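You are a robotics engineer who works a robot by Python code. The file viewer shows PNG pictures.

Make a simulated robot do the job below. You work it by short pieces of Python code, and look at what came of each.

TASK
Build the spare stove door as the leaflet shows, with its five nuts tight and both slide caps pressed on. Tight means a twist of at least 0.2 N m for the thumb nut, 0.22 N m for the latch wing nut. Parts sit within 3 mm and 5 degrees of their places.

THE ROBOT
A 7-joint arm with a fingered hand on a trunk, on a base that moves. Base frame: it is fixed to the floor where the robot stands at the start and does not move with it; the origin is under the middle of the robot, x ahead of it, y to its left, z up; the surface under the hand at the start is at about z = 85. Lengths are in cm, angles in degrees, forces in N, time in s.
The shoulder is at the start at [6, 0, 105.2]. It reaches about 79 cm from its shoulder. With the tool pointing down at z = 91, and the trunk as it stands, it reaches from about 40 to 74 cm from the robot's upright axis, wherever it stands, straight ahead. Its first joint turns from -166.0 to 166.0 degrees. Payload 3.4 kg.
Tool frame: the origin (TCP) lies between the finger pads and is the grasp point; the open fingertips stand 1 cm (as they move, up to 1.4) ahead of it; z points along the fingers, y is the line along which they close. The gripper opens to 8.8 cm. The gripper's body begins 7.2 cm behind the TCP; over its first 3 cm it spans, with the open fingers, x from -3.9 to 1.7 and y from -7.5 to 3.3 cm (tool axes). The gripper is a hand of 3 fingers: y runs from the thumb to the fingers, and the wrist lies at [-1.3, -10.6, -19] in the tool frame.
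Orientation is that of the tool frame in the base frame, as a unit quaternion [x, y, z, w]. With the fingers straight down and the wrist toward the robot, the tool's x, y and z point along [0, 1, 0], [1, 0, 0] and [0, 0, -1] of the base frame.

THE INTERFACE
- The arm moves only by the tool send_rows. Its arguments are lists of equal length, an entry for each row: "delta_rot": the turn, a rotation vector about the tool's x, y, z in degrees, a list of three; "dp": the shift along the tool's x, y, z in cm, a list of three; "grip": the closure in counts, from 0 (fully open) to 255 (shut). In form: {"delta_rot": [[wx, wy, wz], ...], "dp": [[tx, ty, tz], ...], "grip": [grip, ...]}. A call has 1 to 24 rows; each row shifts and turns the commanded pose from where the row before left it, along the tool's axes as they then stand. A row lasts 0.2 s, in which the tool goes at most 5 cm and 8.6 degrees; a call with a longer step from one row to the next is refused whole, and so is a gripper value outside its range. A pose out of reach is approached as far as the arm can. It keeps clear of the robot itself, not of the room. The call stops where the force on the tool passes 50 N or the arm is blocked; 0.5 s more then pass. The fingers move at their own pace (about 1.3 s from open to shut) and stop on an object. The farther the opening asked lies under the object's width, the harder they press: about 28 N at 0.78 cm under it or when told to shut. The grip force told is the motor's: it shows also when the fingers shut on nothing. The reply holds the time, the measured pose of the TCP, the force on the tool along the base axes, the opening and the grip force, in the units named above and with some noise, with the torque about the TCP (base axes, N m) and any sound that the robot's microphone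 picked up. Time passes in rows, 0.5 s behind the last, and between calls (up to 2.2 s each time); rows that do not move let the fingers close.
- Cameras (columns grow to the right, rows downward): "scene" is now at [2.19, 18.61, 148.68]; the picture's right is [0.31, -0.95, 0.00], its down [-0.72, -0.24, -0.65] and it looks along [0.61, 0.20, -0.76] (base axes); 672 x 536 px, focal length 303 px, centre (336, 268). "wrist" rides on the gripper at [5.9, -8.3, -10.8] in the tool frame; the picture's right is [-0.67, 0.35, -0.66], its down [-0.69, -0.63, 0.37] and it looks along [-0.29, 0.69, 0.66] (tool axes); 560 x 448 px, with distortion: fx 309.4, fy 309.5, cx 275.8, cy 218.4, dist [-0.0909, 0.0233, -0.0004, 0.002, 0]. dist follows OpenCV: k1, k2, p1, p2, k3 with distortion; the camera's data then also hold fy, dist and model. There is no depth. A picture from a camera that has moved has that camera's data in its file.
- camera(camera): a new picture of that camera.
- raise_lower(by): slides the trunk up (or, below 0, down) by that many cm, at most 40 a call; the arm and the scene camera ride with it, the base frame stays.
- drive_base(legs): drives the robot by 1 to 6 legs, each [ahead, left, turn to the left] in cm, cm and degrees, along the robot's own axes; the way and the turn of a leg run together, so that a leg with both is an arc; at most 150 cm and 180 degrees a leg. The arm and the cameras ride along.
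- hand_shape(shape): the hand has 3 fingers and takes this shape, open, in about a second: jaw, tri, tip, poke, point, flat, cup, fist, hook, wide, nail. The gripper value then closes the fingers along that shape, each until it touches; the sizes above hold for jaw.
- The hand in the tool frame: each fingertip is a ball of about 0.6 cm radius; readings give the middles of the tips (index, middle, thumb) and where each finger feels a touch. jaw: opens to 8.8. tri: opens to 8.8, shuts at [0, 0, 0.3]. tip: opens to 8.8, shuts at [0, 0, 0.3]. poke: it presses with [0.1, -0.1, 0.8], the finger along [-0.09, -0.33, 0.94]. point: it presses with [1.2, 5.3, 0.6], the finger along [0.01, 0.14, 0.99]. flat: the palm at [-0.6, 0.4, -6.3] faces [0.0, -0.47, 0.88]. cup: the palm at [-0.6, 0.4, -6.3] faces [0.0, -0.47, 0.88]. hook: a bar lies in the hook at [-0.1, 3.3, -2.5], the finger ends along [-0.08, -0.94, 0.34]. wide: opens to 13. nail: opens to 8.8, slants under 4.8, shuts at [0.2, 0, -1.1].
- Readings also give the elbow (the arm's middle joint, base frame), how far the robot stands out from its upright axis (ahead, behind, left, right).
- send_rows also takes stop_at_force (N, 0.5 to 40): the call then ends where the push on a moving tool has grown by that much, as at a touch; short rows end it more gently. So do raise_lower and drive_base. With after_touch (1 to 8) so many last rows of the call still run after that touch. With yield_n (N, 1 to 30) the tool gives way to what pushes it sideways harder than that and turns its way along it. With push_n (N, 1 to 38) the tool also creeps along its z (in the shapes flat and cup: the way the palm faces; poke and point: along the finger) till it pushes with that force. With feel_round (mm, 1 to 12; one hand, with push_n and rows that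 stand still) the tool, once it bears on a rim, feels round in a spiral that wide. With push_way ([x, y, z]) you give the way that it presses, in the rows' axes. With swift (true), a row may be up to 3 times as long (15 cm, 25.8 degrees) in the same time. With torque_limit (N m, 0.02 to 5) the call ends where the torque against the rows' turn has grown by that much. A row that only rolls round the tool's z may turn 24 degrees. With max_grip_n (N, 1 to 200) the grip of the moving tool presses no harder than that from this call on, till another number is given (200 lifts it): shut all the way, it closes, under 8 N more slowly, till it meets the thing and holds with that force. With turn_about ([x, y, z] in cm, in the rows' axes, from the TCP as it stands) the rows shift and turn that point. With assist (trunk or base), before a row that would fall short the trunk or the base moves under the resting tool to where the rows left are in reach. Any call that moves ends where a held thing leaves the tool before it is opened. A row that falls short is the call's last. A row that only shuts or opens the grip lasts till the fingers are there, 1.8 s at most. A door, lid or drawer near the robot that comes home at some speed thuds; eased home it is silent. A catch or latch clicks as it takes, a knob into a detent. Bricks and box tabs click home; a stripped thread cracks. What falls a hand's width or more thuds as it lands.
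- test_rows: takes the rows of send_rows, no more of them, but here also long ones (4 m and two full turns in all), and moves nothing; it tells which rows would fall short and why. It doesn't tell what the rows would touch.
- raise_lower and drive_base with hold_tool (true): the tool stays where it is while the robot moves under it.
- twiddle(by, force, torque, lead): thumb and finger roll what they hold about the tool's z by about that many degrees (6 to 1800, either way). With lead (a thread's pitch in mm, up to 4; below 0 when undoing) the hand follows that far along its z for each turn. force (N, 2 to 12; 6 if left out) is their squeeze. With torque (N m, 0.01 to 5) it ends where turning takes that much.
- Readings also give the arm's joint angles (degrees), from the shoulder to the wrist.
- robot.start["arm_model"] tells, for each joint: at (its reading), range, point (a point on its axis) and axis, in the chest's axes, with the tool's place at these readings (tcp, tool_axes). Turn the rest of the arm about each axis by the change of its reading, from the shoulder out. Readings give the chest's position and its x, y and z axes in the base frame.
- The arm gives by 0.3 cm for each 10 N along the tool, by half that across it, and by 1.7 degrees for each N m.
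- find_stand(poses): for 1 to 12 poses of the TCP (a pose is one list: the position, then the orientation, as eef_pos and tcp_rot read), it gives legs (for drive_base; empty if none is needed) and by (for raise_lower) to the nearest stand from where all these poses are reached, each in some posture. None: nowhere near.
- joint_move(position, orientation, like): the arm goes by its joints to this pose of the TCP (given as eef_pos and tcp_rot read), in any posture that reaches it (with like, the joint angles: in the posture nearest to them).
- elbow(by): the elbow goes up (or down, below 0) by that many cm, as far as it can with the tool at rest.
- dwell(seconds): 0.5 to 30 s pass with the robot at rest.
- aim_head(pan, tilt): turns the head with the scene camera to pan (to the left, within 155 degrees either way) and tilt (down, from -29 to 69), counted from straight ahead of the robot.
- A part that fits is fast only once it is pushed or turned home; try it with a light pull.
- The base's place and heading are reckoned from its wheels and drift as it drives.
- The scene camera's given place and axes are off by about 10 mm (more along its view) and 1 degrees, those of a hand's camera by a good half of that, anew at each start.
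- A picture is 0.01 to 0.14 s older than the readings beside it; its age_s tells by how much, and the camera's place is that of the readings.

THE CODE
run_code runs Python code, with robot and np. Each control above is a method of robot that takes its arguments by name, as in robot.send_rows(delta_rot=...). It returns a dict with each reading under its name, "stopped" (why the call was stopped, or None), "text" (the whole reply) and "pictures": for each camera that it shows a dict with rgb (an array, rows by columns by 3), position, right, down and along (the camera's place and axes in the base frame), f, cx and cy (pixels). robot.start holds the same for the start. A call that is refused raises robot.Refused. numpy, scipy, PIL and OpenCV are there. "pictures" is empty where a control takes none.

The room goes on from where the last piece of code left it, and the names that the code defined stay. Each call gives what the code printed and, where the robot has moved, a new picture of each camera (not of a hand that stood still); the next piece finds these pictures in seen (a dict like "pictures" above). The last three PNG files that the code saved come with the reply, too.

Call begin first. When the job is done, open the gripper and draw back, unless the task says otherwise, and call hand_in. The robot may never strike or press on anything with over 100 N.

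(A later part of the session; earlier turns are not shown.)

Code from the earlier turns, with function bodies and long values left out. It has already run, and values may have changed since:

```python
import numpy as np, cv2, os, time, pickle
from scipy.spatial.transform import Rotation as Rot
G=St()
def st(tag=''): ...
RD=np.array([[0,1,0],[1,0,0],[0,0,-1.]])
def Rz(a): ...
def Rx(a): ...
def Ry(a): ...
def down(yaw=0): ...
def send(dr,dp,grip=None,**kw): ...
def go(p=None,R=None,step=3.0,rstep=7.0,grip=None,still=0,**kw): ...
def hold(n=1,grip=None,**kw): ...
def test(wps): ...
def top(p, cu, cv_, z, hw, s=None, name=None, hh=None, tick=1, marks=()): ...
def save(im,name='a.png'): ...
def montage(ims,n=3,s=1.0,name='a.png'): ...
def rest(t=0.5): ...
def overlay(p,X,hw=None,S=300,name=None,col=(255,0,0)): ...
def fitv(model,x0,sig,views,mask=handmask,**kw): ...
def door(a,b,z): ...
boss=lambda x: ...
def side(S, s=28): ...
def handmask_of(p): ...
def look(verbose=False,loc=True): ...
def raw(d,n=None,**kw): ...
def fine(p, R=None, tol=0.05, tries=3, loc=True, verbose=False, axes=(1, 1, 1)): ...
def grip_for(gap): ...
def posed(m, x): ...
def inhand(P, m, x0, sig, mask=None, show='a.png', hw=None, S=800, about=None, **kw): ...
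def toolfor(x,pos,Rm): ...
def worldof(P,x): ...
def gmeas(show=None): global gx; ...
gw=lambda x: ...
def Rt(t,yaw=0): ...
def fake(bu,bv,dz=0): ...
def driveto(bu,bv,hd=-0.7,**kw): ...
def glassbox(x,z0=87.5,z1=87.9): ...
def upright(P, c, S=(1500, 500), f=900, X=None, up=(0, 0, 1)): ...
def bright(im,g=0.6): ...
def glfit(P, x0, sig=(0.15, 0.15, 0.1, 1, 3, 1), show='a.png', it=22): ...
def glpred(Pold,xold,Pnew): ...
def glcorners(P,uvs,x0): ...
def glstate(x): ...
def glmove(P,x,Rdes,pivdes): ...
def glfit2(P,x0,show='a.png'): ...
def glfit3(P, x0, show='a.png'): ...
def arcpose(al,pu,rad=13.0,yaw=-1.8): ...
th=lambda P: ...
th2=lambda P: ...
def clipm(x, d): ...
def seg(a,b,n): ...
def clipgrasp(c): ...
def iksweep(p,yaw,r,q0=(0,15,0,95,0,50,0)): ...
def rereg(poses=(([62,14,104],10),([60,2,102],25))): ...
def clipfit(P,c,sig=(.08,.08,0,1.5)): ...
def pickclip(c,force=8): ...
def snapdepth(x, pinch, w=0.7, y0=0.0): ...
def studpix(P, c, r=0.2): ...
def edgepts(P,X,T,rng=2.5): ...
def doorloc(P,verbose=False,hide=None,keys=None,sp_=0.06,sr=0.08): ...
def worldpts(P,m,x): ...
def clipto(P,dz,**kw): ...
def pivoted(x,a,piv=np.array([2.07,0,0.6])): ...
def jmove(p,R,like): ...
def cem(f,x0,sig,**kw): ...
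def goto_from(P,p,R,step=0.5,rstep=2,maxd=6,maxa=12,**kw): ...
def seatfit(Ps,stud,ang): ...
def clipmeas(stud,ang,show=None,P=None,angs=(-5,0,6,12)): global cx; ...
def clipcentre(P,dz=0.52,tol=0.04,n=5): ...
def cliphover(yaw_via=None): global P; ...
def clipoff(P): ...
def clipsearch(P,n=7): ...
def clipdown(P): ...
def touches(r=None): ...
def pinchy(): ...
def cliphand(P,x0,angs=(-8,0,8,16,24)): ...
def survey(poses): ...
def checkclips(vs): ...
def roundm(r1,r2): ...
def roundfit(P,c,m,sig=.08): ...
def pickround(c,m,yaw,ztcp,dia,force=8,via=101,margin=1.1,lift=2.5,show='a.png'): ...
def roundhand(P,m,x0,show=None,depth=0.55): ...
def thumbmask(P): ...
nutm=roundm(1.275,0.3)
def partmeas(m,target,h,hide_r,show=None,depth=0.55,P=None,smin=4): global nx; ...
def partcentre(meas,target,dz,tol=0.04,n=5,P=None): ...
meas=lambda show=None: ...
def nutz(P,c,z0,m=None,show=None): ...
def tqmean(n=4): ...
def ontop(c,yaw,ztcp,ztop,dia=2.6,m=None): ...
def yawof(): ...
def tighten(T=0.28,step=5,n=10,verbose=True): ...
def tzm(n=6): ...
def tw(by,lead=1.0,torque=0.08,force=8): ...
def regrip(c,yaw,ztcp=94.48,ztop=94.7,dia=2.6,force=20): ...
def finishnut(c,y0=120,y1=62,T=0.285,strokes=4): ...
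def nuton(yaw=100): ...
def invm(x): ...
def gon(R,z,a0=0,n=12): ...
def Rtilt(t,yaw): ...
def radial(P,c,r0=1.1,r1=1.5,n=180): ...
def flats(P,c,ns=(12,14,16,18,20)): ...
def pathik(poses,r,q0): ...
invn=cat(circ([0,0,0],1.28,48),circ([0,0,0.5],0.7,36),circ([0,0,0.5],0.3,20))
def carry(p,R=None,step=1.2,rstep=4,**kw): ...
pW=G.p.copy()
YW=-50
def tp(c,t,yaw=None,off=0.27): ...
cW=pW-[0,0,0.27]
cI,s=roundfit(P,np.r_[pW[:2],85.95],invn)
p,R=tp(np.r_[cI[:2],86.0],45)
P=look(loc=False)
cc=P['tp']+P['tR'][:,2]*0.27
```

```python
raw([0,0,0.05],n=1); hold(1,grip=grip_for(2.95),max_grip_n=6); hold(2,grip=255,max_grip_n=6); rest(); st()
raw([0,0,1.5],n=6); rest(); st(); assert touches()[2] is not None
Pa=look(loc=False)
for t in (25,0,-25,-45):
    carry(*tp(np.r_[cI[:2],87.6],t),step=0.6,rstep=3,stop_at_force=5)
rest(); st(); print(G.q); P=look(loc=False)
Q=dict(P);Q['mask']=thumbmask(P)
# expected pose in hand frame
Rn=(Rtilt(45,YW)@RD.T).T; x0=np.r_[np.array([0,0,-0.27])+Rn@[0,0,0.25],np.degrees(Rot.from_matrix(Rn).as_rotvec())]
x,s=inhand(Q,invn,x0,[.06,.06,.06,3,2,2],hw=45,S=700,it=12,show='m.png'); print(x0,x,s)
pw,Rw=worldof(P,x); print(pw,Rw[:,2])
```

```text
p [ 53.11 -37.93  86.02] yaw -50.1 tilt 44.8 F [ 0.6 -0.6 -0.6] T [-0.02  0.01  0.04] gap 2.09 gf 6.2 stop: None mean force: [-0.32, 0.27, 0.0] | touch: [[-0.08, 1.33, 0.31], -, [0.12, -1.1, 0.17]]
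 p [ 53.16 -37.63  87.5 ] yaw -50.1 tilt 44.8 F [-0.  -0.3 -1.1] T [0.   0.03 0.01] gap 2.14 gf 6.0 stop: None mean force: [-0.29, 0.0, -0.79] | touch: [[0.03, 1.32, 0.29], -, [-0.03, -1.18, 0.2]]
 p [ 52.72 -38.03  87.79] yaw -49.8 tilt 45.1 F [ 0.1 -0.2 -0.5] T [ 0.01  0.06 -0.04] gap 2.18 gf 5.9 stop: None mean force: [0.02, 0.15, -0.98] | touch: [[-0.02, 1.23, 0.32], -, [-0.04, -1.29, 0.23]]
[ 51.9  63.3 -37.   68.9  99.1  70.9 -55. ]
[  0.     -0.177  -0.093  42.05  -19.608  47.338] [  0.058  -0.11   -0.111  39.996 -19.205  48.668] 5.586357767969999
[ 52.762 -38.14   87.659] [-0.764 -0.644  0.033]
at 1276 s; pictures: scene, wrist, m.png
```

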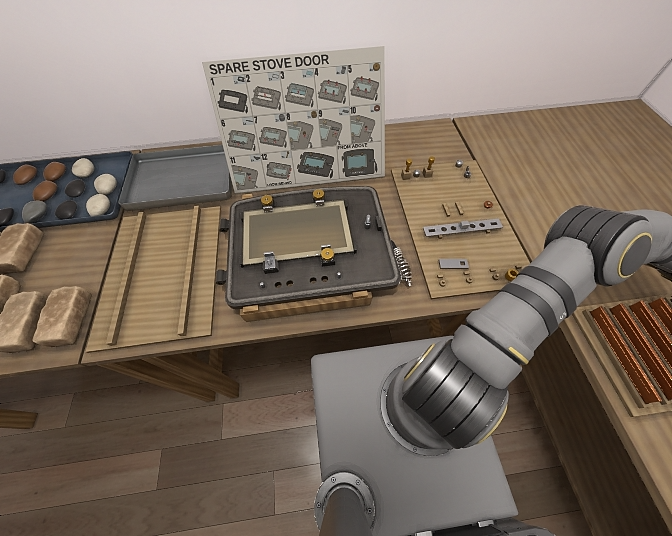

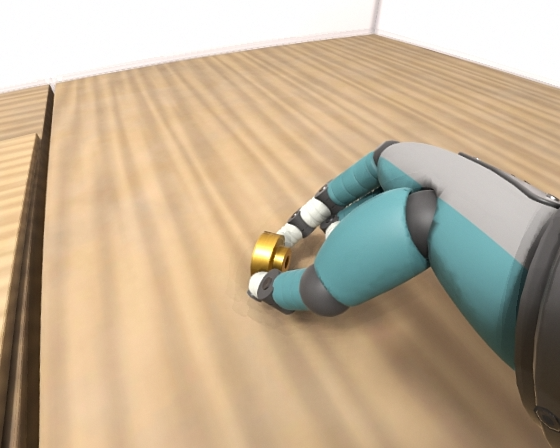

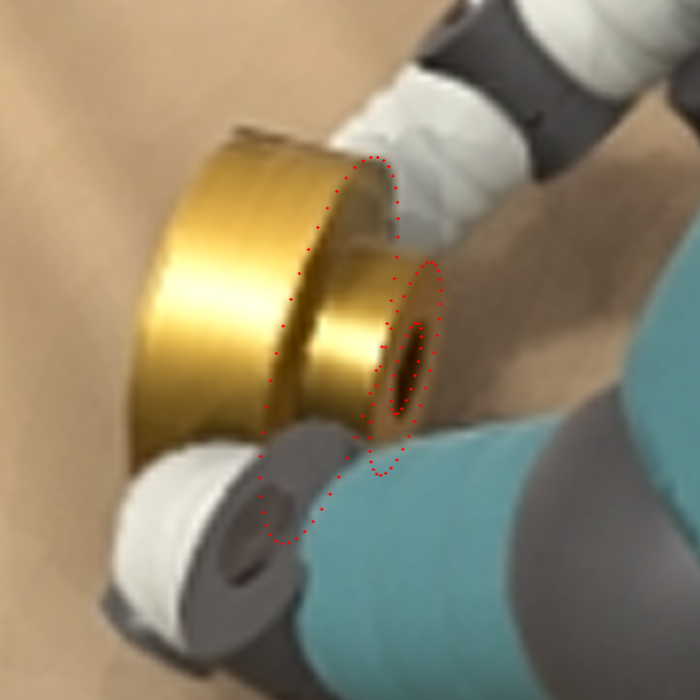

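```python
raw([0,0,-0.8],n=3,stop_at_force=2); raw([0,0,-0.8],n=10,stop_at_force=1.5); rest(); st()
P=look(loc=False); Q=dict(P);Q['mask']=thumbmask(P); x,s=inhand(Q,invn,x,[.05,.05,.05,3,2,2],hw=45,S=700,it=12,show=None); pw,Rw=worldof(P,x); print(pw,Rw[:,2],s)
assert abs(pw[2]-86.39)<0.25 and abs(Rw[2,2])<0.12
hold(2,grip=grip_for(2.6)); hold(2,grip=grip_for(3.0)); hold(2,grip=grip_for(3.8)); rest(1.0); st(); P=look(loc=False)
save(overlay(P,invn[0]@Rw.T+pw,S=700,hw=70),'m.png')
```

```text
p [ 52.6  -37.88  86.29] yaw -49.8 tilt 45.1 F [ 0.  -0.4 -0.6] T [0.02 0.01 0.02] gap 2.2 gf 6.3 stop: None mean force: [0.04, 0.02, -0.21] | touch: [[0.05, 1.15, 0.26], -, [0.06, -1.17, 0.19]]
[ 52.765 -38.068  86.146] [-0.772 -0.634  0.045] 5.704239811376013
 p [ 52.6  -37.88  86.3 ] yaw -49.8 tilt 45.1 F [-0.3  0.3  0.2] T [ 0.    0.   -0.05] gap 3.66 gf 0.1 stop: None mean force: [-0.13, -0.03, 0.27]
at 1283 s; pictures: scene, wrist, m.png
```

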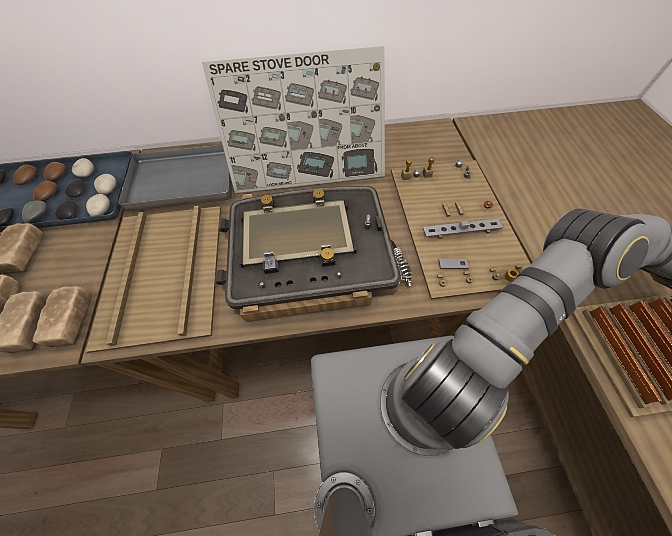

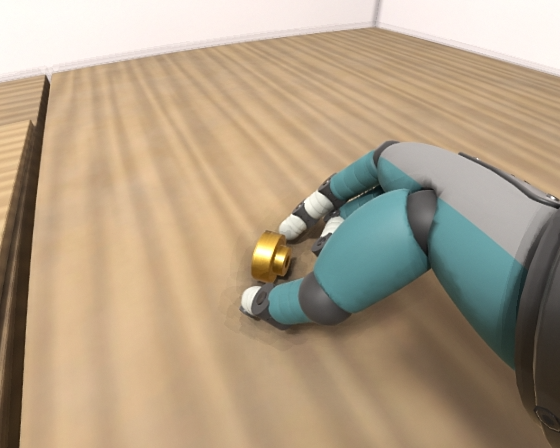

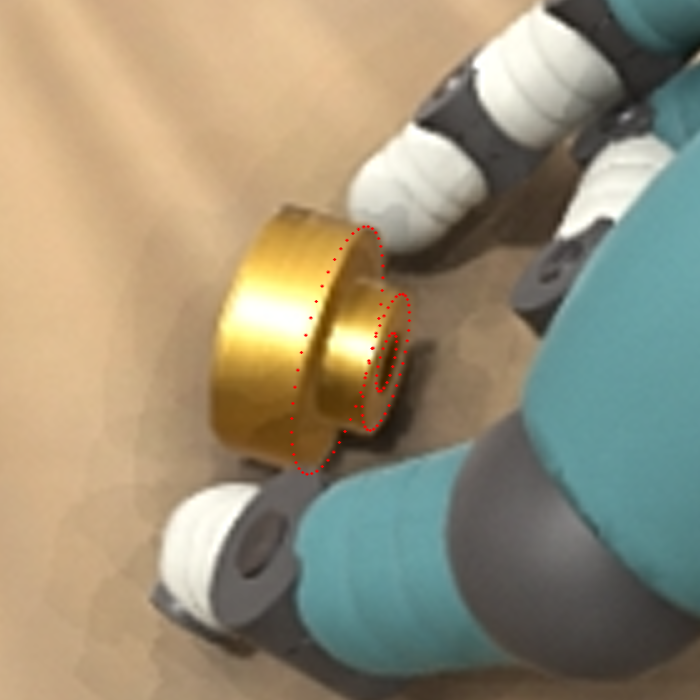

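```python
cS=pw-0.43*Rw[:,2]; print(cS)
raw([0,0,3],n=6,stop_at_force=3)
go(*tp(cS+[0,0,3],-20),step=1,rstep=5,stop_at_force=4); rest(); Pb=look(loc=False)
go(*tp(cS+[0,0,3],0),step=1,rstep=5,stop_at_force=4); rest(); Pc=look(loc=False)
go(*tp(cS+[0,0,3],25),step=1,rstep=5,stop_at_force=4); rest(); Pd=look(loc=False)
go(*tp(cS+[0,0,3],45),step=1,rstep=5,stop_at_force=4); rest(); Pe=look(loc=False); print(G.q)
def standm(x):  # top face centre, azimuth of its normal
    R=Rz(x[3])@Ry(90); return nutm[0]@R.T+x[:3], nutm[1]@R.T
xs,s=fitv(standm,np.r_[cS-0.43*Rw[:,2],40],[.1,.1,.1,2],[Pd,Pe],it=12,n=50); print(xs,s)
montage([overlay(p,standm(xs)[0],S=500,hw=40) for p in (Pb,Pc,Pd,Pe)],4,1,'m.png')
```

```text
[ 53.097 -37.795  86.127]
[ -4.8  80.4 -79.5  85.2  54.3  27.7 -28.4]
[ 53.526 -37.467  86.252  38.161] 4.264826788991339
at 1294 s; pictures: scene, wrist
```

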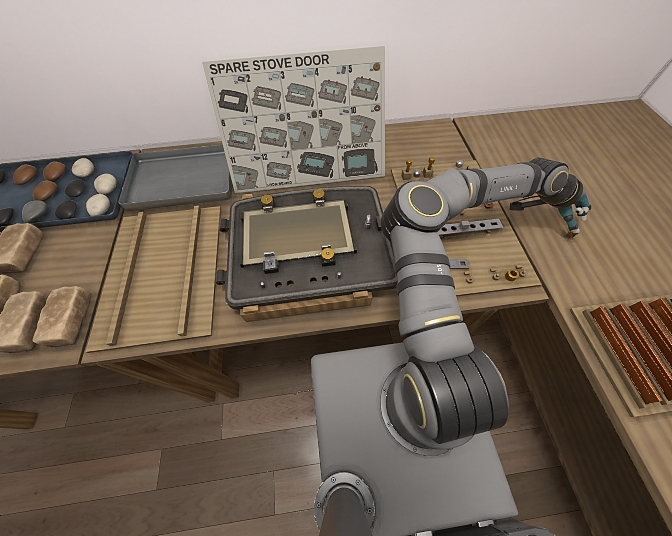

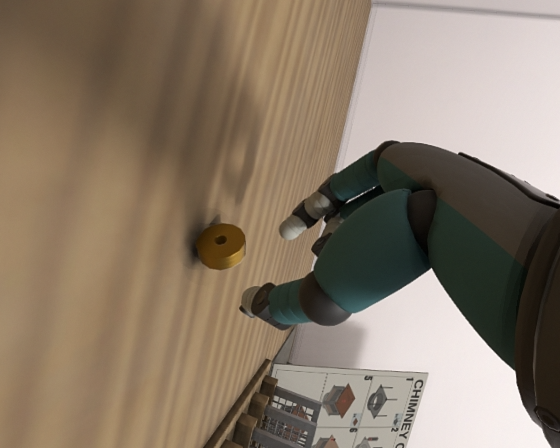

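```python
n_=Rz(xs[3])@[1,0,0]; cS=xs[:3]-0.43*n_; print(cS)
go(*tp(cS+[0,0,1.2],45),step=0.6,stop_at_force=2); rest(); Pf=look(loc=False)
xs,s=fitv(standm,xs,[.06,.06,.06,1.5],[Pc,Pd,Pe,Pf],it=12,n=50); print(xs,s)
montage([overlay(p,standm(xs)[0],S=450,hw=40) for p in (Pb,Pc,Pe,Pf)],4,1,'m.png')
```

```text
[ 53.188 -37.733  86.252]
[ 53.474 -37.481  86.265  38.974] 3.96589447609365
at 1295 s; pictures: scene, wrist, m.png
```

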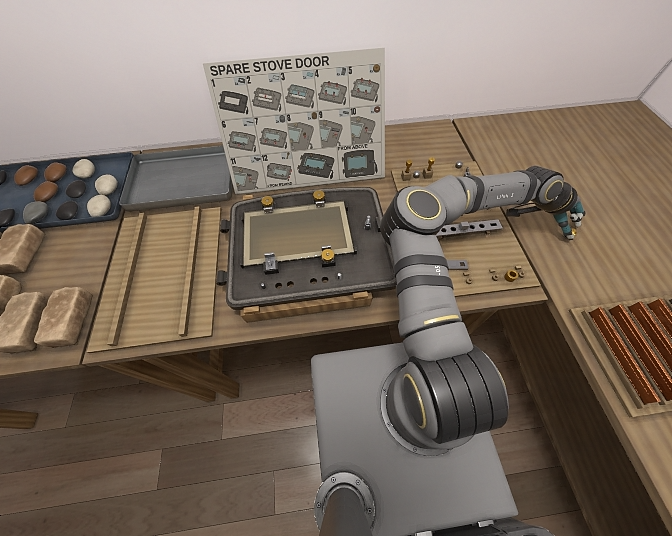

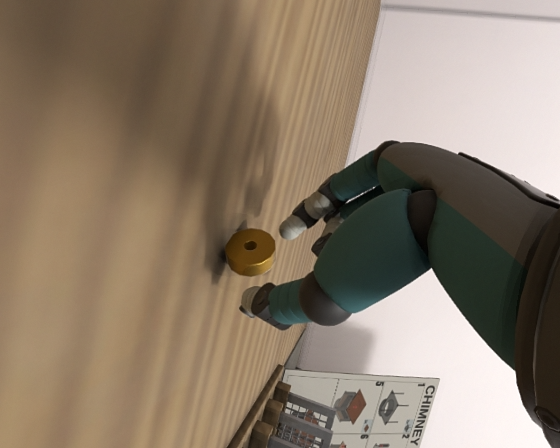

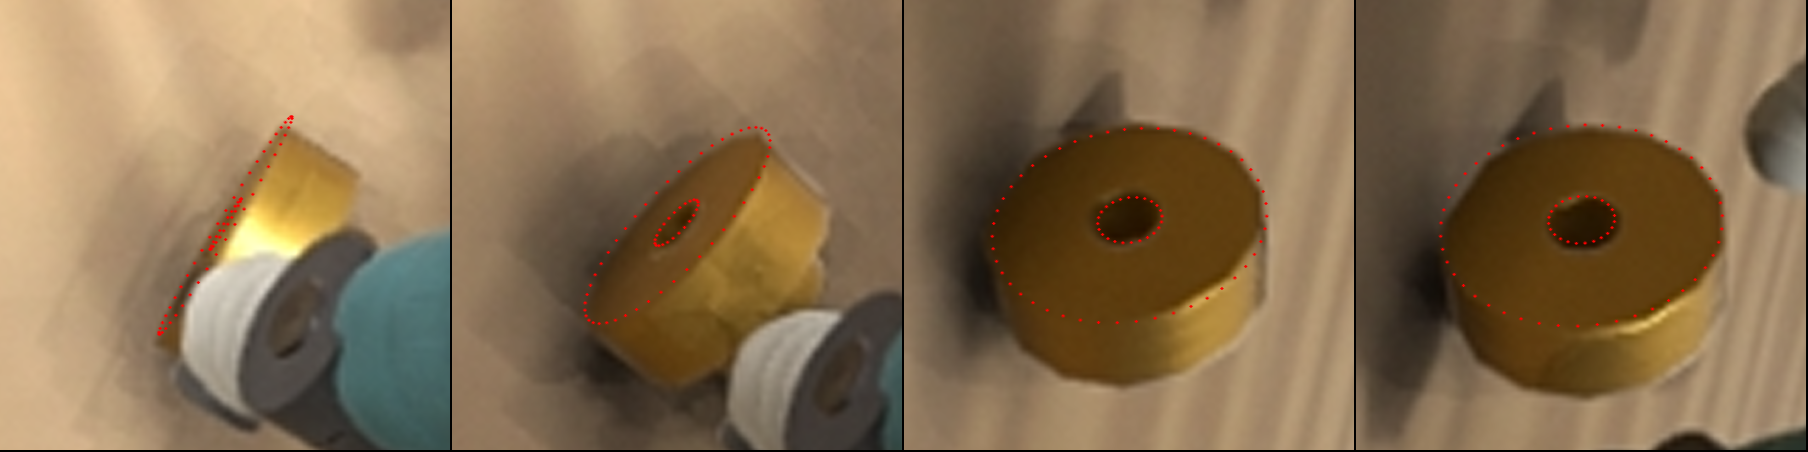

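```python
n_=Rz(xs[3])@[1,0,0]; cS=xs[:3]-0.43*n_
goto_from(Pf,*tp(cS,45),step=0.4,stop_at_force=2); rest(); P=look(loc=False)
x2,s=fitv(standm,xs,[.03,.03,.03,1],[P],it=8,n=40); e=(x2[:3]-0.43*n_)-(P['tp']+0.27*P['tR'][:,2]); print(e,s); assert np.abs(e).max()<0.35
if np.abs(e).max()>0.08: raw(e,n=1)
hold(1,grip=grip_for(3.0),max_grip_n=6); hold(2,grip=255,max_grip_n=6); rest(); st()
raw([0,0,1.2],n=6); rest(); st(); assert touches()[2] is not None
for t in (25,0,-25,-45):
    carry(*tp(np.r_[cS[:2],87.4],t),step=0.6,rstep=3,stop_at_force=5)
rest(); st(); P=look(loc=False)
Q=dict(P);Q['mask']=thumbmask(P)
Rn=Rx(45) ; 
for Rn in (Rx(45),Rx(-45)):
    x0=np.r_[np.array([0,0,-0.27])+Rn@[0,0,0.43],np.degrees(Rot.from_matrix(Rn).as_rotvec())]
    if worldof(P,x0)[1][2,2]>0.9: break
x,s=inhand(Q,nutm,x0,[.06,.06,.06,4,3,0],hw=45,S=700,it=12,show='m.png'); print(x0,x,s)
pw,Rw=worldof(P,x); print(pw,Rw[:,2])
```

```text
[-0.05   0.172  0.031] 4.566420479210789
 p [ 53.28 -37.48  86.59] yaw -50.3 tilt 45.2 F [-0.2 -0.2 -0.1] T [-0.02 -0.   -0.01] gap 2.12 gf 6.0 stop: None mean force: [-0.42, -0.24, 0.06] | touch: [[-0.03, 1.38, 0.27], -, [0.01, -1.07, 0.22]]
 p [ 53.27 -37.48  87.63] yaw -50.3 tilt 45.2 F [-0.  -0.3 -0.3] T [-0.03  0.    0.  ] gap 2.12 gf 5.8 stop: None mean force: [0.0, -0.1, -0.9] | touch: [[-0.03, 1.29, 0.26], -, [0.0, -1.1, 0.19]]
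 p [ 53.06 -37.71  87.73] yaw -49.7 tilt 44.8 F [ 0.2 -0.5 -0.6] T [ 0.    0.   -0.01] gap 2.12 gf 6.2 stop: None mean force: [0.14, -0.29, -0.52] | touch: [[-0.11, 1.32, 0.32], -, [0.0, -1.14, 0.32]]
[  0.      0.304   0.034 -45.      0.      0.   ] [  0.055   0.333  -0.015 -46.633   1.082   0.   ] 6.205673649871656
[ 53.345 -37.632  87.962] [0.035 0.008 0.999]
at 1312 s; pictures: scene, wrist, m.png
```

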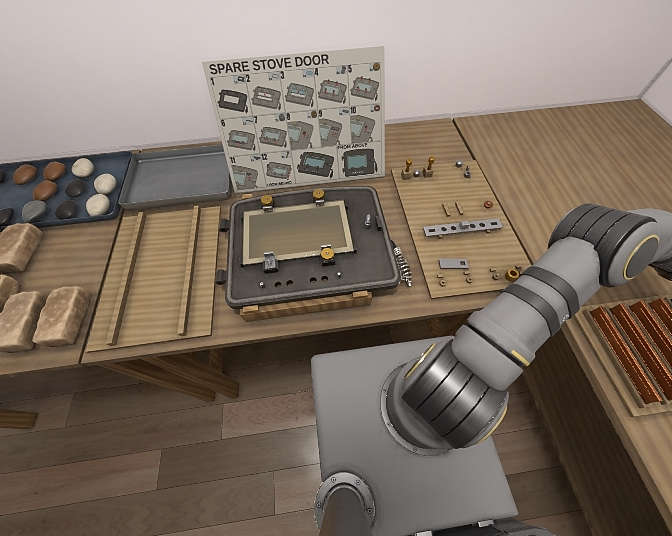

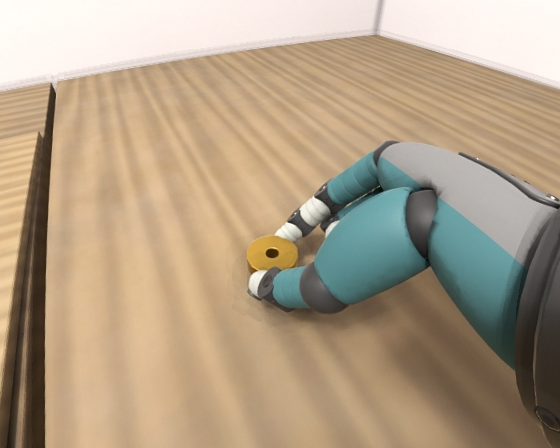

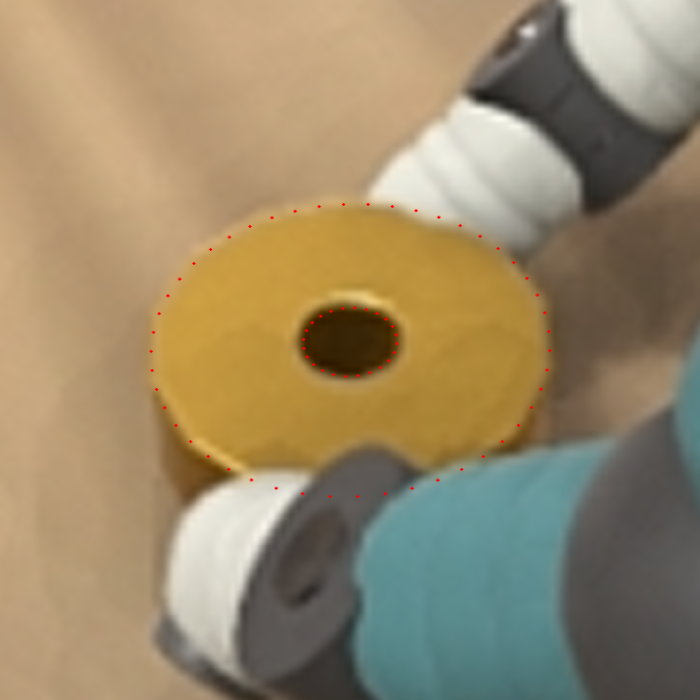

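```python
raw([0,0,-1.1],n=3,stop_at_force=2); raw([0,0,-0.8],n=10,stop_at_force=1.5); rest(); st()
P=look(loc=False); Q=dict(P);Q['mask']=thumbmask(P); x,s=inhand(Q,nutm,x,[.05,.05,.05,3,2,0],hw=45,S=700,it=12,show=None); pw,Rw=worldof(P,x); print(pw,Rw[:,2],s)
assert abs(pw[2]-86.3)<0.25 and Rw[2,2]>0.98
hold(2,grip=grip_for(2.6)); hold(2,grip=grip_for(3.0)); hold(2,grip=grip_for(3.8)); rest(); st()
raw([0,0,3],n=6,stop_at_force=3); rest(); Pa=look(loc=False)
go(*tp(pw+[0,0,3],-20),step=1,rstep=5,stop_at_force=4); rest(); Pb=look(loc=False)
go(*tp(pw+[0,0,4],0,-30),step=1,rstep=5,stop_at_force=4); rest(); Pc=look(loc=False)
xs,s=fitv(lambda x:(nutm[0]+x,nutm[1]),pw,[.08,.08,.08],[Pa,Pb,Pc],it=10,n=50); print(xs,s)
for p in (Pa,Pb,Pc):
    cc,s=roundfit(p,xs,nutm,.05); print(cc,flats(p,cc,(14,)))
montage([top(p,xs[0],xs[1],xs[2],1.8,150,None) for p in (Pa,Pb,Pc)],3,1,'m.png')
```

```text
p [ 53.16 -37.7   86.03] yaw -49.7 tilt 44.8 F [-0.3 -0.1  0.1] T [0.01 0.01 0.03] gap 2.1 gf 5.7 stop: None mean force: [0.01, -0.36, 0.25] | touch: [[0.06, 1.27, 0.37], -, [0.15, -1.04, 0.12]]
[ 53.315 -37.616  86.267] [ 0.018 -0.008  1.   ] 6.5094382313965635
 p [ 53.17 -37.71  86.04] yaw -49.7 tilt 44.8 F [-0.6  0.7  0.2] T [0.01 0.01 0.02] gap 3.78 gf 0.0 stop: None mean force: [0.13, 0.27, 0.26]
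[ 53.398 -37.708  86.208] 5.791875926799799
[ 53.349 -37.579  86.208] {14: (np.float64(0.0101), np.float64(8.7))}
[ 53.281 -37.675  86.208] {14: (np.float64(0.0062), np.float64(3.9))}
[ 53.423 -37.712  86.208] {14: (np.float64(0.0083), np.float64(9.8))}
at 1325 s; pictures: scene, wrist, m.png
```

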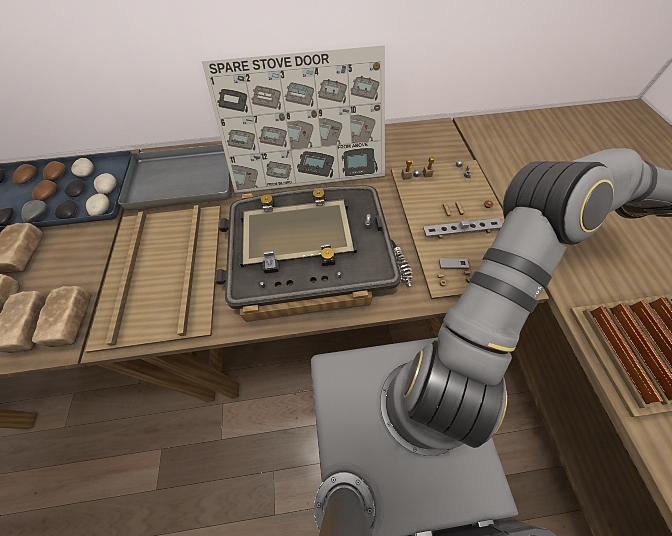

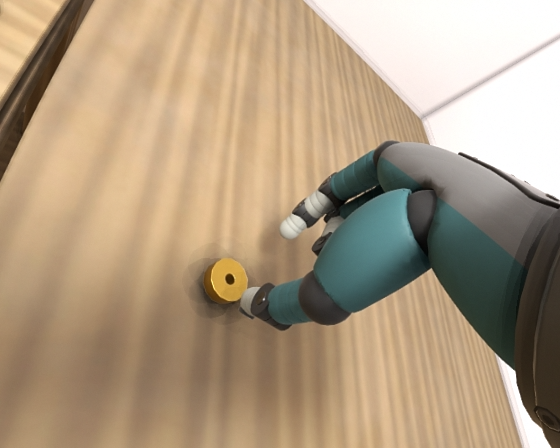

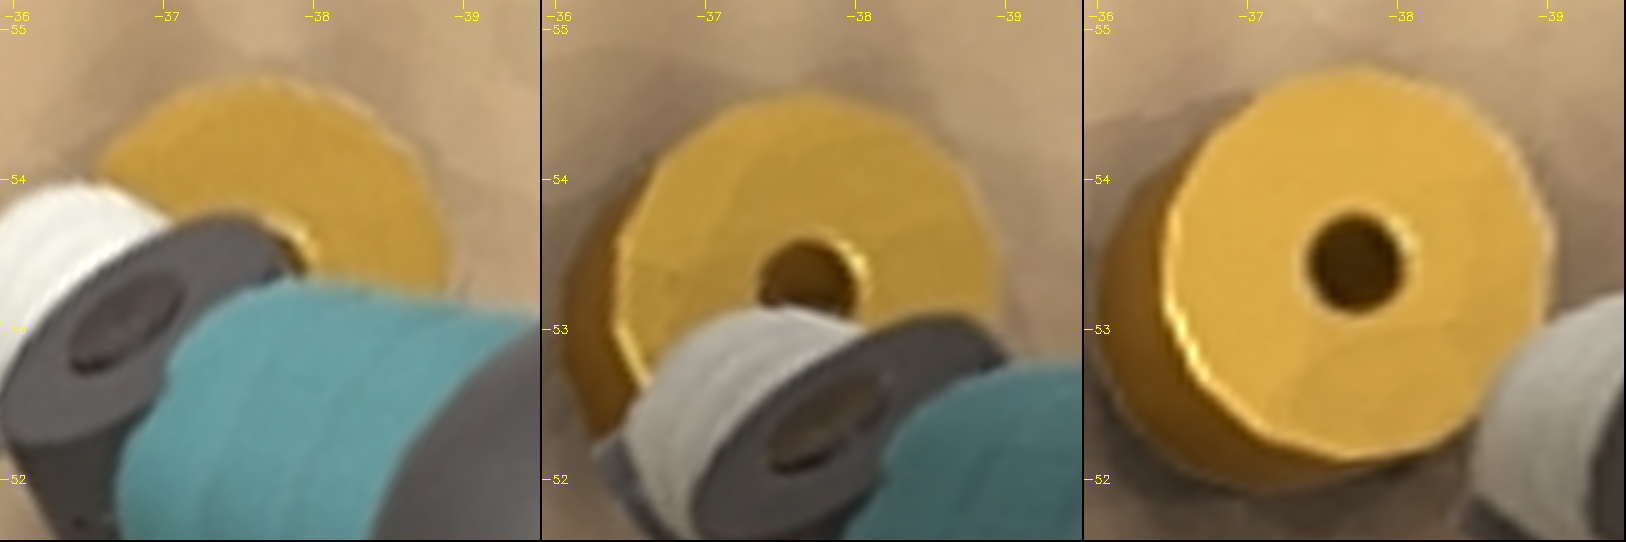

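```python
def pick2(c,m,yaw,ztcp,dia,force=7,margin=1.1,loc=False,lift=1.5,depth=0.45,smin=3.5):
    c=np.array(c[:3],float); R=down(yaw); hold(1,grip=grip_for(dia+margin))
    go([c[0],c[1],ztcp+4.5],R,stop_at_force=6); assert not G.r['stopped'],G.r['stopped']
    rest(); P=look(loc=loc); c,s=roundfit(P,c,m); print('part',c,round(s,1),G.q); assert s>smin
    goto_from(P,np.r_[c[:2],ztcp+1.7],R,step=1,stop_at_force=4); assert not G.r['stopped'],G.r['stopped']
    rest(); P=look(loc=loc); c2,s=roundfit(P,c,m,.05); print('part',c2,round(s,1))
    if s>4: c=c2
    goto_from(P,np.r_[c[:2],ztcp],R,step=0.5,stop_at_force=2); st()
    rest(); P=look(loc=loc); c2,s=roundfit(P,c,m,.04); e=np.r_[c2[:2] if s>4 else c[:2],ztcp]-P['tp']; print('err',e,round(s,1))
    assert np.abs(e).max()<0.5
    if np.abs(e).max()>0.08: raw(e,n=1)
    hold(1,grip=grip_for(dia+0.35),max_grip_n=force); hold(2,grip=255,max_grip_n=force); st()
    raw([0,0,lift],n=6); rest(); st(); P=look(loc=False)
    x,s=roundhand(P,m,[0,0,c[2]-ztcp,0,0,0],show='a.png',depth=depth); print('in hand',x,round(s,1))
    return P,x
cD=np.array([53.42,-37.71,86.23])
P,nx=pick2(cD,nutm,-16,86.08,2.6)
```

```text
part [ 53.407 -37.731  86.23 ] 7.1 [ 38.9  53.4 -42.8  70.   75.5  59.6 -84.3]
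part [ 53.501 -37.638  86.23 ] 6.5
 p [ 53.44 -37.76  86.04] yaw -15.6 tilt 0.4 F [-0.2  0.6 -1.4] T [-0.02 -0.01 -0.01] gap 3.78 gf 0.0 stop: None 
err [ 0.029 -0.022 -0.043] 6.1
 p [ 53.43 -37.76  86.05] yaw -15.6 tilt 0.4 F [ 0.7  0.2 -0.4] T [-0.01  0.04 -0.03] gap 1.95 gf 6.7 stop: None mean force: [0.01, -0.2, 0.11] | touch: [[0.02, 1.17, 0.21], -, [0.15, -1.32, 0.28]]
 p [ 53.36 -37.62  87.59] yaw -15.6 tilt 0.4 F [ 0.3 -1.2 -1.2] T [-0.02  0.02 -0.01] gap 1.92 gf 7.1 stop: None mean force: [0.17, 0.28, -0.47] | touch: [[-0.08, 1.21, 0.25], -, [0.12, -1.27, 0.18]]
in hand [-0.03   0.065  0.253 -1.443 -0.91  -0.   ] 6.0
at 1336 s; pictures: scene, wrist, a.png
```

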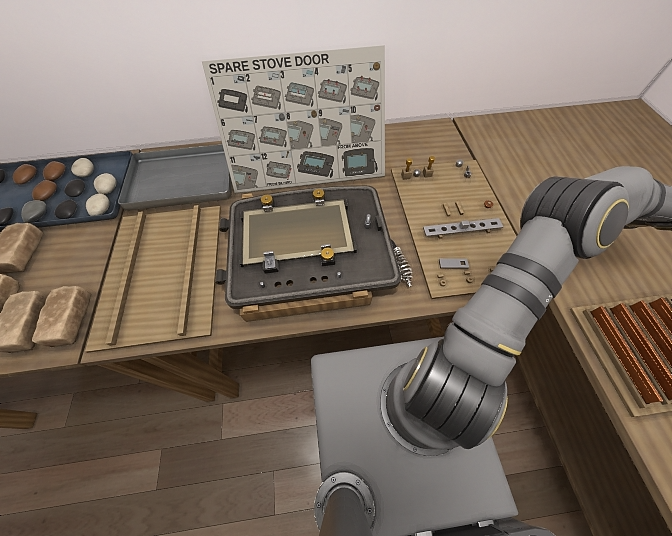

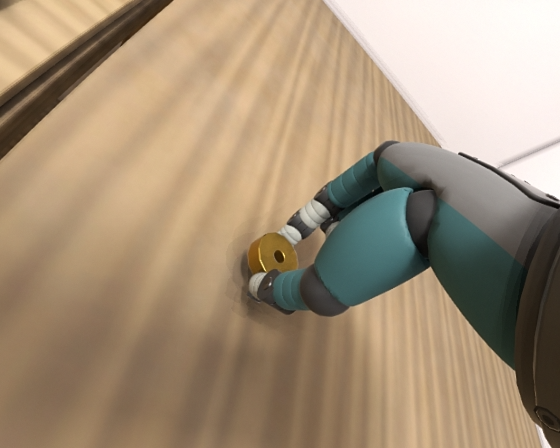

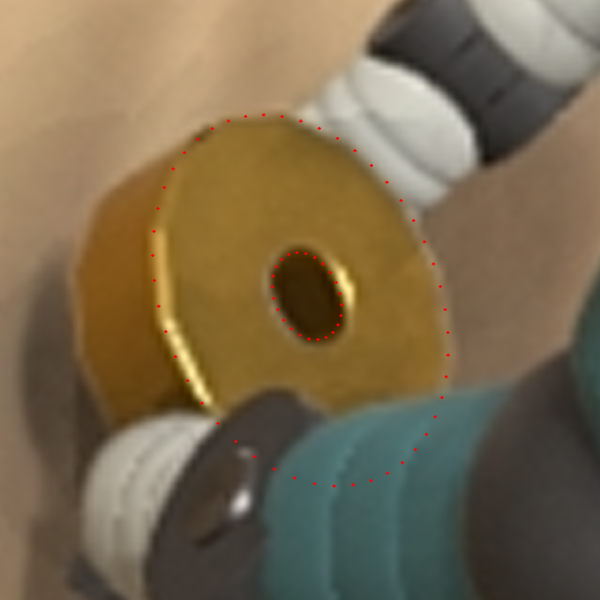

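```python
stud=door(-8.41,6,94.71)
carry([53,-35,90.5],down(-10)); carry([52,-15,91],down(35)); carry([52,-4,93.5],down(60)); carry([51,2,97.5],down(70)); print(G.q)
carry([48.5,18,97.8],down(90)); carry([48.5,33,97.8],down(100)); carry(stud+[0,0,3],down(100)); st(); print(G.q)
P=nuton()
```

```text
[   6.9    4.   -26.4  119.8   39.7   72.2 -122.1]
 p [51.45 34.03 97.7 ] yaw 100.5 tilt 0.1 F [-0.3 -0.7  0.3] T [0.02 0.   0.  ] gap 1.89 gf 7.5 stop: None touch: [[0.01, 1.08, 0.31], -, [0.14, -1.29, 0.32]]
[ -20.4   10.3    3.2  111.3   43.5   57.9 -101.5]
hand [-0.09  0.1   0.27 -2.13 -0.62 -0.  ] 6.7 | bottom-target [-0.16 -0.13  1.48] tilt [-2.  -1.1] F [-0.   0.2 -0.3] T [ 0.01  0.04 -0.02] loc [-0.04 -0.09  0.03]
hand [-0.12  0.11  0.3  -2.08 -0.31 -0.  ] 7.4 | bottom-target [ 0.01 -0.09  0.23] tilt [-2.  -0.8] F [-0.2  0.2 -0.3] T [-0.   -0.01  0.  ] loc [-0.   -0.04 -0.02]
hand [-0.1   0.1   0.28 -1.97 -0.18 -0.  ] 7.9 | bottom-target [-0.02  0.02  0.15] tilt [-1.9 -0.7] F [-0.3 -0.1 -0.1] T [ 0.01 -0.    0.03] loc [-0.01 -0.03 -0.05]
 p [51.42 34.31 95.24] yaw 100.0 tilt 0.2 F [-0.3  0.2  0.8] T [0.04 0.01 0.01] gap 1.86 gf 7.8 stop: None touch: [[0.13, 1.22, 0.29], -, [0.03, -1.25, 0.24]]
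hand [ 0.02  0.05  0.21 -4.19  2.38  0.  ] 7.2 | bottom-target [ 0.04  0.06 -0.61] tilt [-4.5  1.5] F [ 0.2  0.  -0. ] T [-0.   -0.01  0.01] loc [-0.03 -0.03 -0.  ]
 p [51.44 34.39 94.93] yaw 100.0 tilt 0.2 F [ 2.5 -2.  -0.8] T [ 0.03  0.02 -0.01] gap 1.85 gf 6.7 stop: None touch: [[0.15, 1.14, 0.36], -, [0.15, -1.29, 0.21]]
hand [-0.1   0.02  0.24 -0.87  0.69  0.  ] 7.0 | bottom-target [ 0.03  0.   -0.99] tilt [-1.   0.4] F [ 2.  -0.9 -0.4] T [ 0.03 -0.   -0.04] loc [-0.05 -0.05 -0.02]
at 1362 s; pictures: scene, wrist, m.png
```

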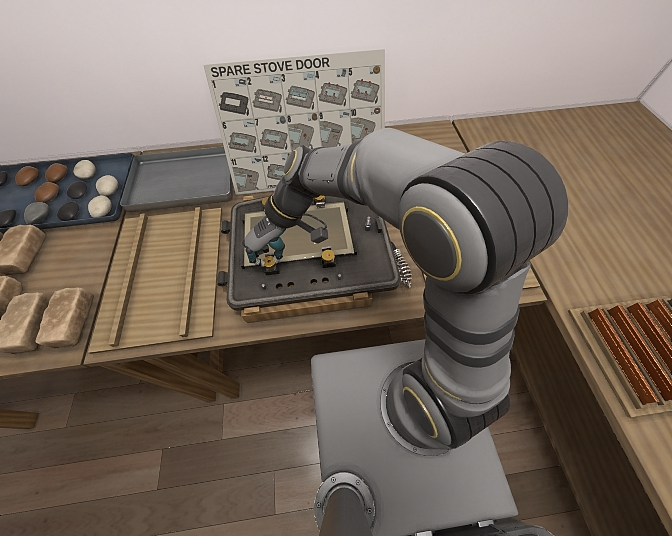

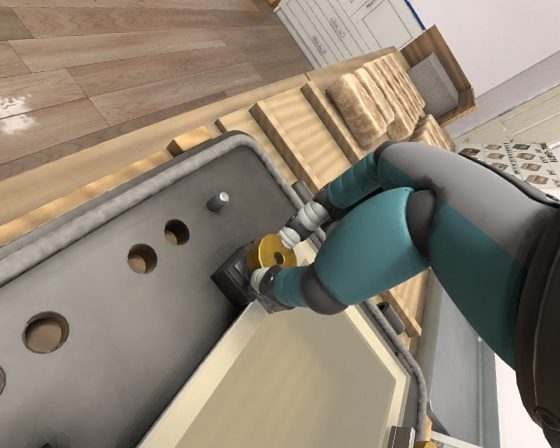

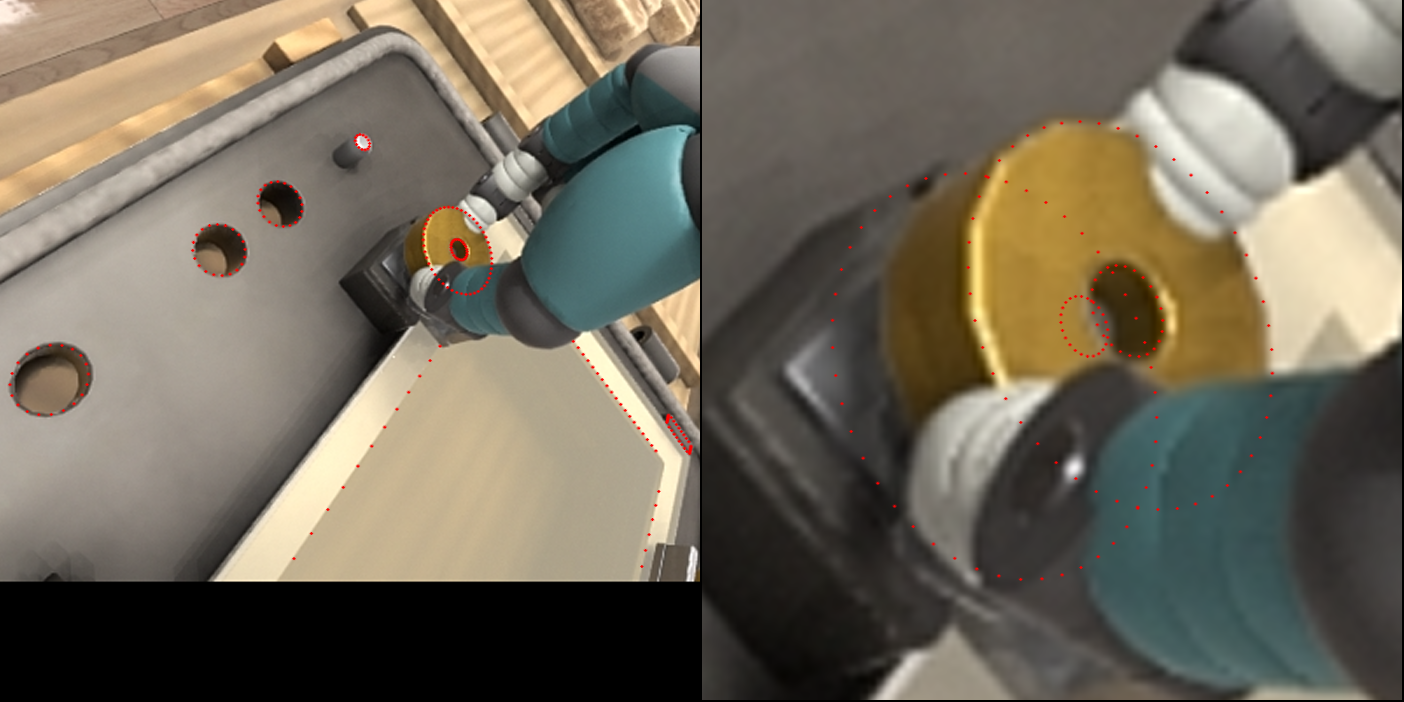

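```python
hold(2,grip=grip_for(3.4)); go(G.p.copy(),down(92)); rest(); P=look(); z=nutz(P,stud,95.1)
e=np.r_[stud[:2],z-0.27]-P['tp']; print(e); assert np.abs(e).max()<0.5; raw(e,n=1)
hold(1,grip=grip_for(2.95),max_grip_n=10); hold(2,grip=255,max_grip_n=10); st()
send([[0,0,2]]*2,[[0,0,0]]*2,push_n=2.5); st()
r=tw(1130); rest(); P=look(); z=nutz(P,stud,94.75,show='m.png')
assert z<94.85
ok=finishnut(stud,strokes=5); P=look(); nutz(P,stud,94.7,show='m.png')
```

```text
nut top [51.34 34.14 95.06] side err 0.00 score 6.9 tcp z 94.82
[ 0.04  -0.101 -0.064]
 p [51.38 34.21 94.65] yaw 92.1 tilt 0.2 F [-0.5  0.1  0. ] T [0.02 0.   0.03] gap 1.86 gf 10.2 stop: None mean force: [0.01, 0.1, 0.18] | touch: [[-0.06, 1.18, 0.36], -, [-0.05, -1.33, 0.26]]
 p [51.51 34.3  94.66] yaw 87.7 tilt 0.2 F [-0.2  0.5  1. ] T [ 0.01 -0.04  0.01] gap 1.86 gf 9.9 stop: None touch: [[0.0, 1.25, 0.39], -, [0.07, -1.21, 0.22]]
 p [51.45 34.2  94.25] yaw 87.7 tilt 0.2 F [-0.3  0.6 -0.4] T [-0.    0.02  0.02] gap 2.17 gf 0.1 stop: None fingers rolled: 1132.0 | strokes: 28
nut top [51.33 34.15 94.68] side err 0.01 score 6.1 tcp z 94.25
nut top [51.39 34.14 94.67] side err 0.05 score 5.3 tcp z 94.3
 p [51.49 34.4  94.32] yaw 120.2 tilt 0.2 F [ 3.   2.1 -0.4] T [0.02 0.   0.  ] gap 1.78 gf 20.5 stop: None mean force: [1.1, 1.48, 0.04] | touch: [[0.14, 1.21, 0.23], -, [-0.04, -1.28, 0.21]]
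[np.float64(0.05), np.float64(0.08), np.float64(0.09), 0.075, np.float64(0.1), 0.1, 0.14, 0.125, 0.15, 0.16, 0.175]
nut top [51.36 34.14 94.69] side err 0.02 score 5.5 tcp z 94.41
 p [51.08 34.23 94.33] yaw 119.8 tilt 0.2 F [-4.6 -3.1  0. ] T [-0.    0.02  0.  ] gap 1.84 gf 20.0 stop: None mean force: [-1.17, -1.58, -0.06] | touch: [[-0.02, 1.08, 0.29], -, [0.03, -1.19, 0.18]]
Traceback (most recent call last):
  File "code148", line 7, in <module>
    ok=finishnut(stud,strokes=5); P=look(); nutz(P,stud,94.7,show='m.png')
  File "code114", line 17, in finishnut
    assert touches()[2] is not None and G.gap>1.5
           ^^^^^^^^^^^^^^^^^^^^^^^^^^^^^^^^^^^^^^
AssertionError
at 1466 s; pictures: scene, wrist, m.png
```

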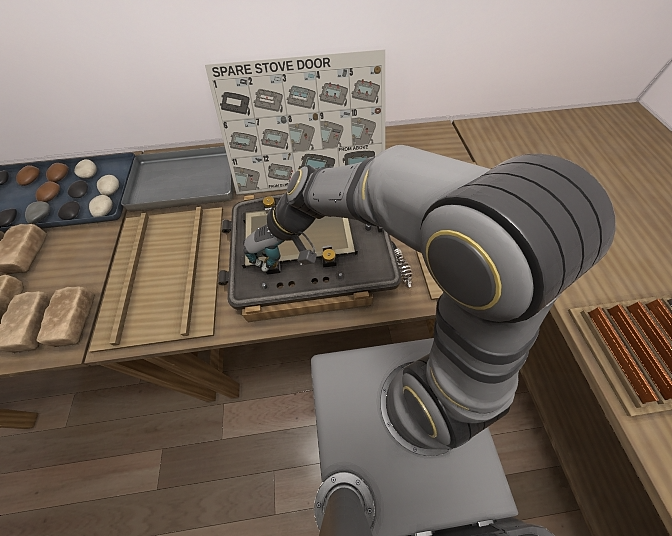

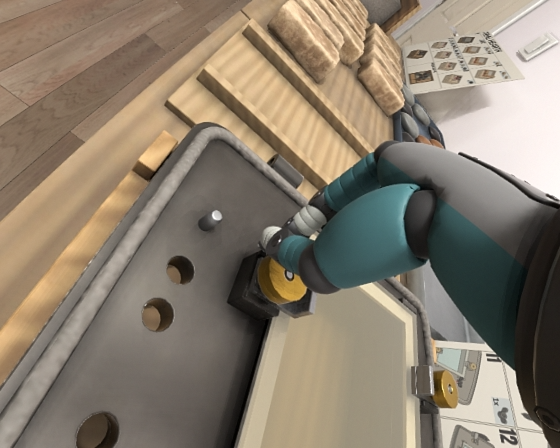

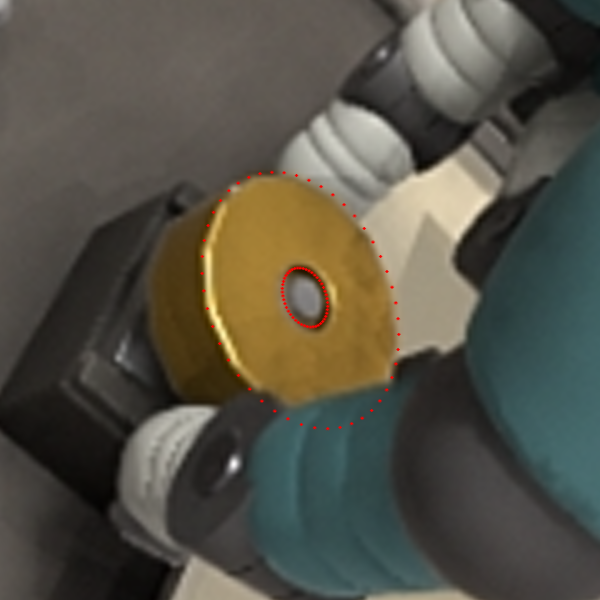

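```python
st(); print(G.log[-6:])
raw([0,0,0.3],n=1,stop_at_force=5); raw([0,0,3],n=5,stop_at_force=6); st()
def regrip(c,yaw,ztcp=94.48,ztop=94.7,dia=2.6,force=20):
    hold(1,grip=grip_for(dia+1.0)); go(G.p.copy(),down(yaw),rstep=8,stop_at_force=5)
    for k in range(4):
        rest(); P=look(); z=nutz(P,c,ztop); e=np.r_[c[:2],ztcp]-P['tp']; assert np.abs(e).max()<0.6,e
        if np.abs(e).max()<0.08: break
        raw(e*0.8,n=1)
    hold(1,grip=grip_for(dia+0.35),max_grip_n=force); hold(2,grip=255,max_grip_n=force); st()
    assert touches()[0] is not None and touches()[2] is not None
P=ontop(stud,118,94.48,94.7); nutz(P,stud,94.7,show='m.png')
```

```text
p [50.65 34.8  94.41] yaw 80.4 tilt 0.8 F [-14.   11.7   0.6] T [-0.05 -0.01  0.02] gap 0.85 gf 19.7 stop: None touch: [[0.11, 0.35, 0.2], -, [0.5, 0.08, 0.13]]
[(1462.5, array([50.95 , 34.187, 94.27 ]), array([-8.861, -2.639, -0.4  ]), None), (1463.0, array([50.95 , 34.187, 94.27 ]), array([-9.295, -3.434,  0.4  ]), None), (1463.7, array([50.817, 34.338, 94.26 ]), array([-11.112,  -3.122,   0.1  ]), None), (1464.2, array([50.829, 34.366, 94.25 ]), array([-11.054,  -5.091,   0.   ]), None), (1464.7, array([50.818, 34.392, 94.26 ]), array([-11.259,  -2.953,  -0.4  ]), None), (1465.6, array([50.649, 34.797, 94.41 ]), array([-14.018,  11.684,   0.6  ]), None)]
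 p [50.51 35.23 94.53] yaw 80.7 tilt 0.8 F [-2.4  6.   1.7] T [-0.05  0.04  0.  ] gap 0.19 gf 20.3 stop: stopped in row 2: the held thing left the tool; the commanded pose is now the measured one touch: [[0.26, 0.05, 0.15], -, -] | stopped in row 2: the held thing left the tool; the commanded pose is now the measured one
nut top [51.36 34.14 94.72] side err 0.03 score 6.7 tcp z 98.02
 p [51.41 34.36 94.43] yaw 118.4 tilt 0.5 F [ 1.1 -0.2 -0.3] T [ 0.04 -0.01  0.01] gap 3.54 gf 0.1 stop: None 
nut top [51.36 34.14 94.69] side err 0.02 score 5.6 tcp z 94.43
err [-0.05 -0.11 -0.03] [ -16.4   20.2    8.9  104.8   38.7   64.2 -114.6]
nut top [51.37 34.14 94.7 ] side err 0.03 score 5.6 tcp z 94.47
at 1476 s; pictures: scene, wrist, m.png
```

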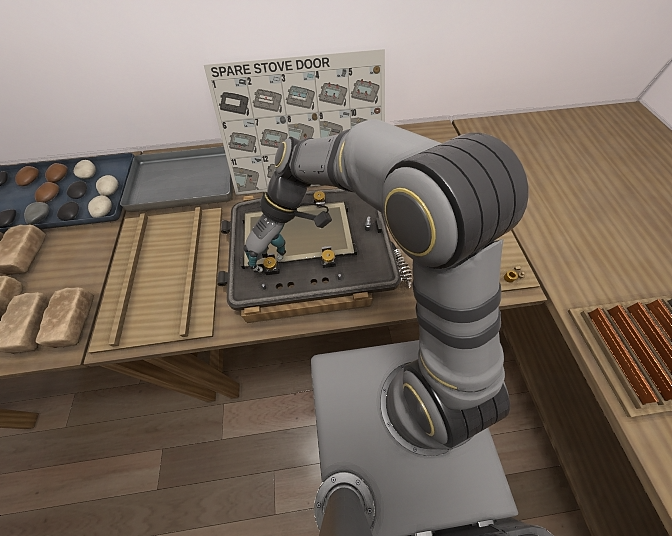

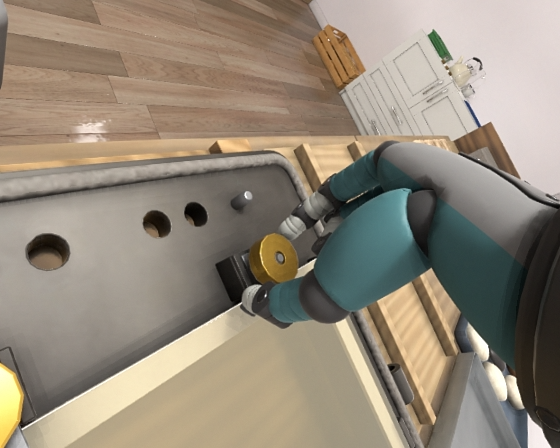

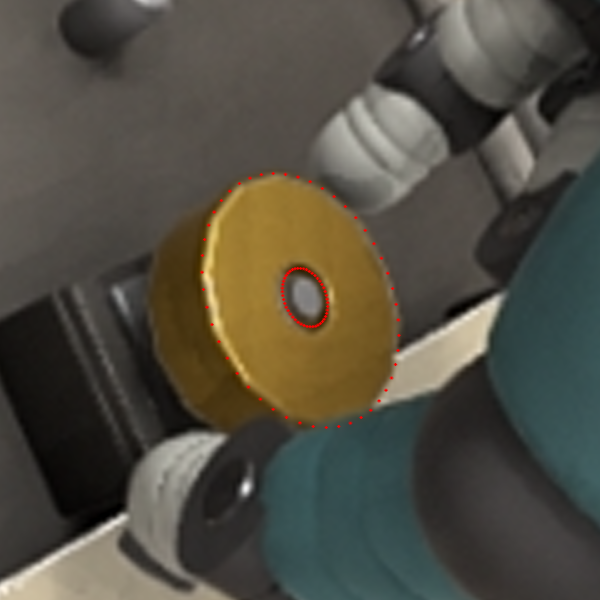

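```python
def finishnut(c,y0=118,y1=62,T=0.285,strokes=4):
    for s in range(strokes):
        regrip(c,y0); log=[]
        while yawof()>y1+4:
            step=5 if (not log or log[-1]<0.2) else 2.5
            send([[0,0,step/2]]*2,[[0,0,0]]*2); t=G.tq[2]
            if np.linalg.norm(G.f[:2])>5: print('side load',G.f.round(1)); break
            if t>0.1: t=tzm(2)
            if t>0.22: t=(t+2*tzm(4))/3
            log.append(round(float(t),3))
            if G.r.get('sound'): print(G.r['sound'])
            assert touches()[2] is not None and G.gap>1.5
            if t>T-0.01:
                print(log,'TIGHT at yaw %.0f'%yawof(),G.fm.round(1)); return True
        print(log)
    return False
ok=finishnut(stud,strokes=3); P=look(); nutz(P,stud,94.7,show='m.png')
```

```text
nut top [51.37 34.14 94.7 ] side err 0.03 score 5.6 tcp z 94.48
 p [51.37 34.34 94.45] yaw 117.8 tilt 0.2 F [-1.   0.6  0.4] T [-0.01  0.01 -0.01] gap 1.64 gf 20.3 stop: None mean force: [-0.33, 0.18, 0.07] | touch: [[-0.04, 1.17, 0.26], -, [0.0, -1.31, 0.16]]
[0.1, 0.2, 0.24, 0.247, 0.242, 0.253, 0.285] TIGHT at yaw 96 [4.2 0.7 1.5]
nut top [51.34 34.14 94.69] side err 0.00 score 6.2 tcp z 94.41
at 1502 s; pictures: scene, wrist, m.png
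```

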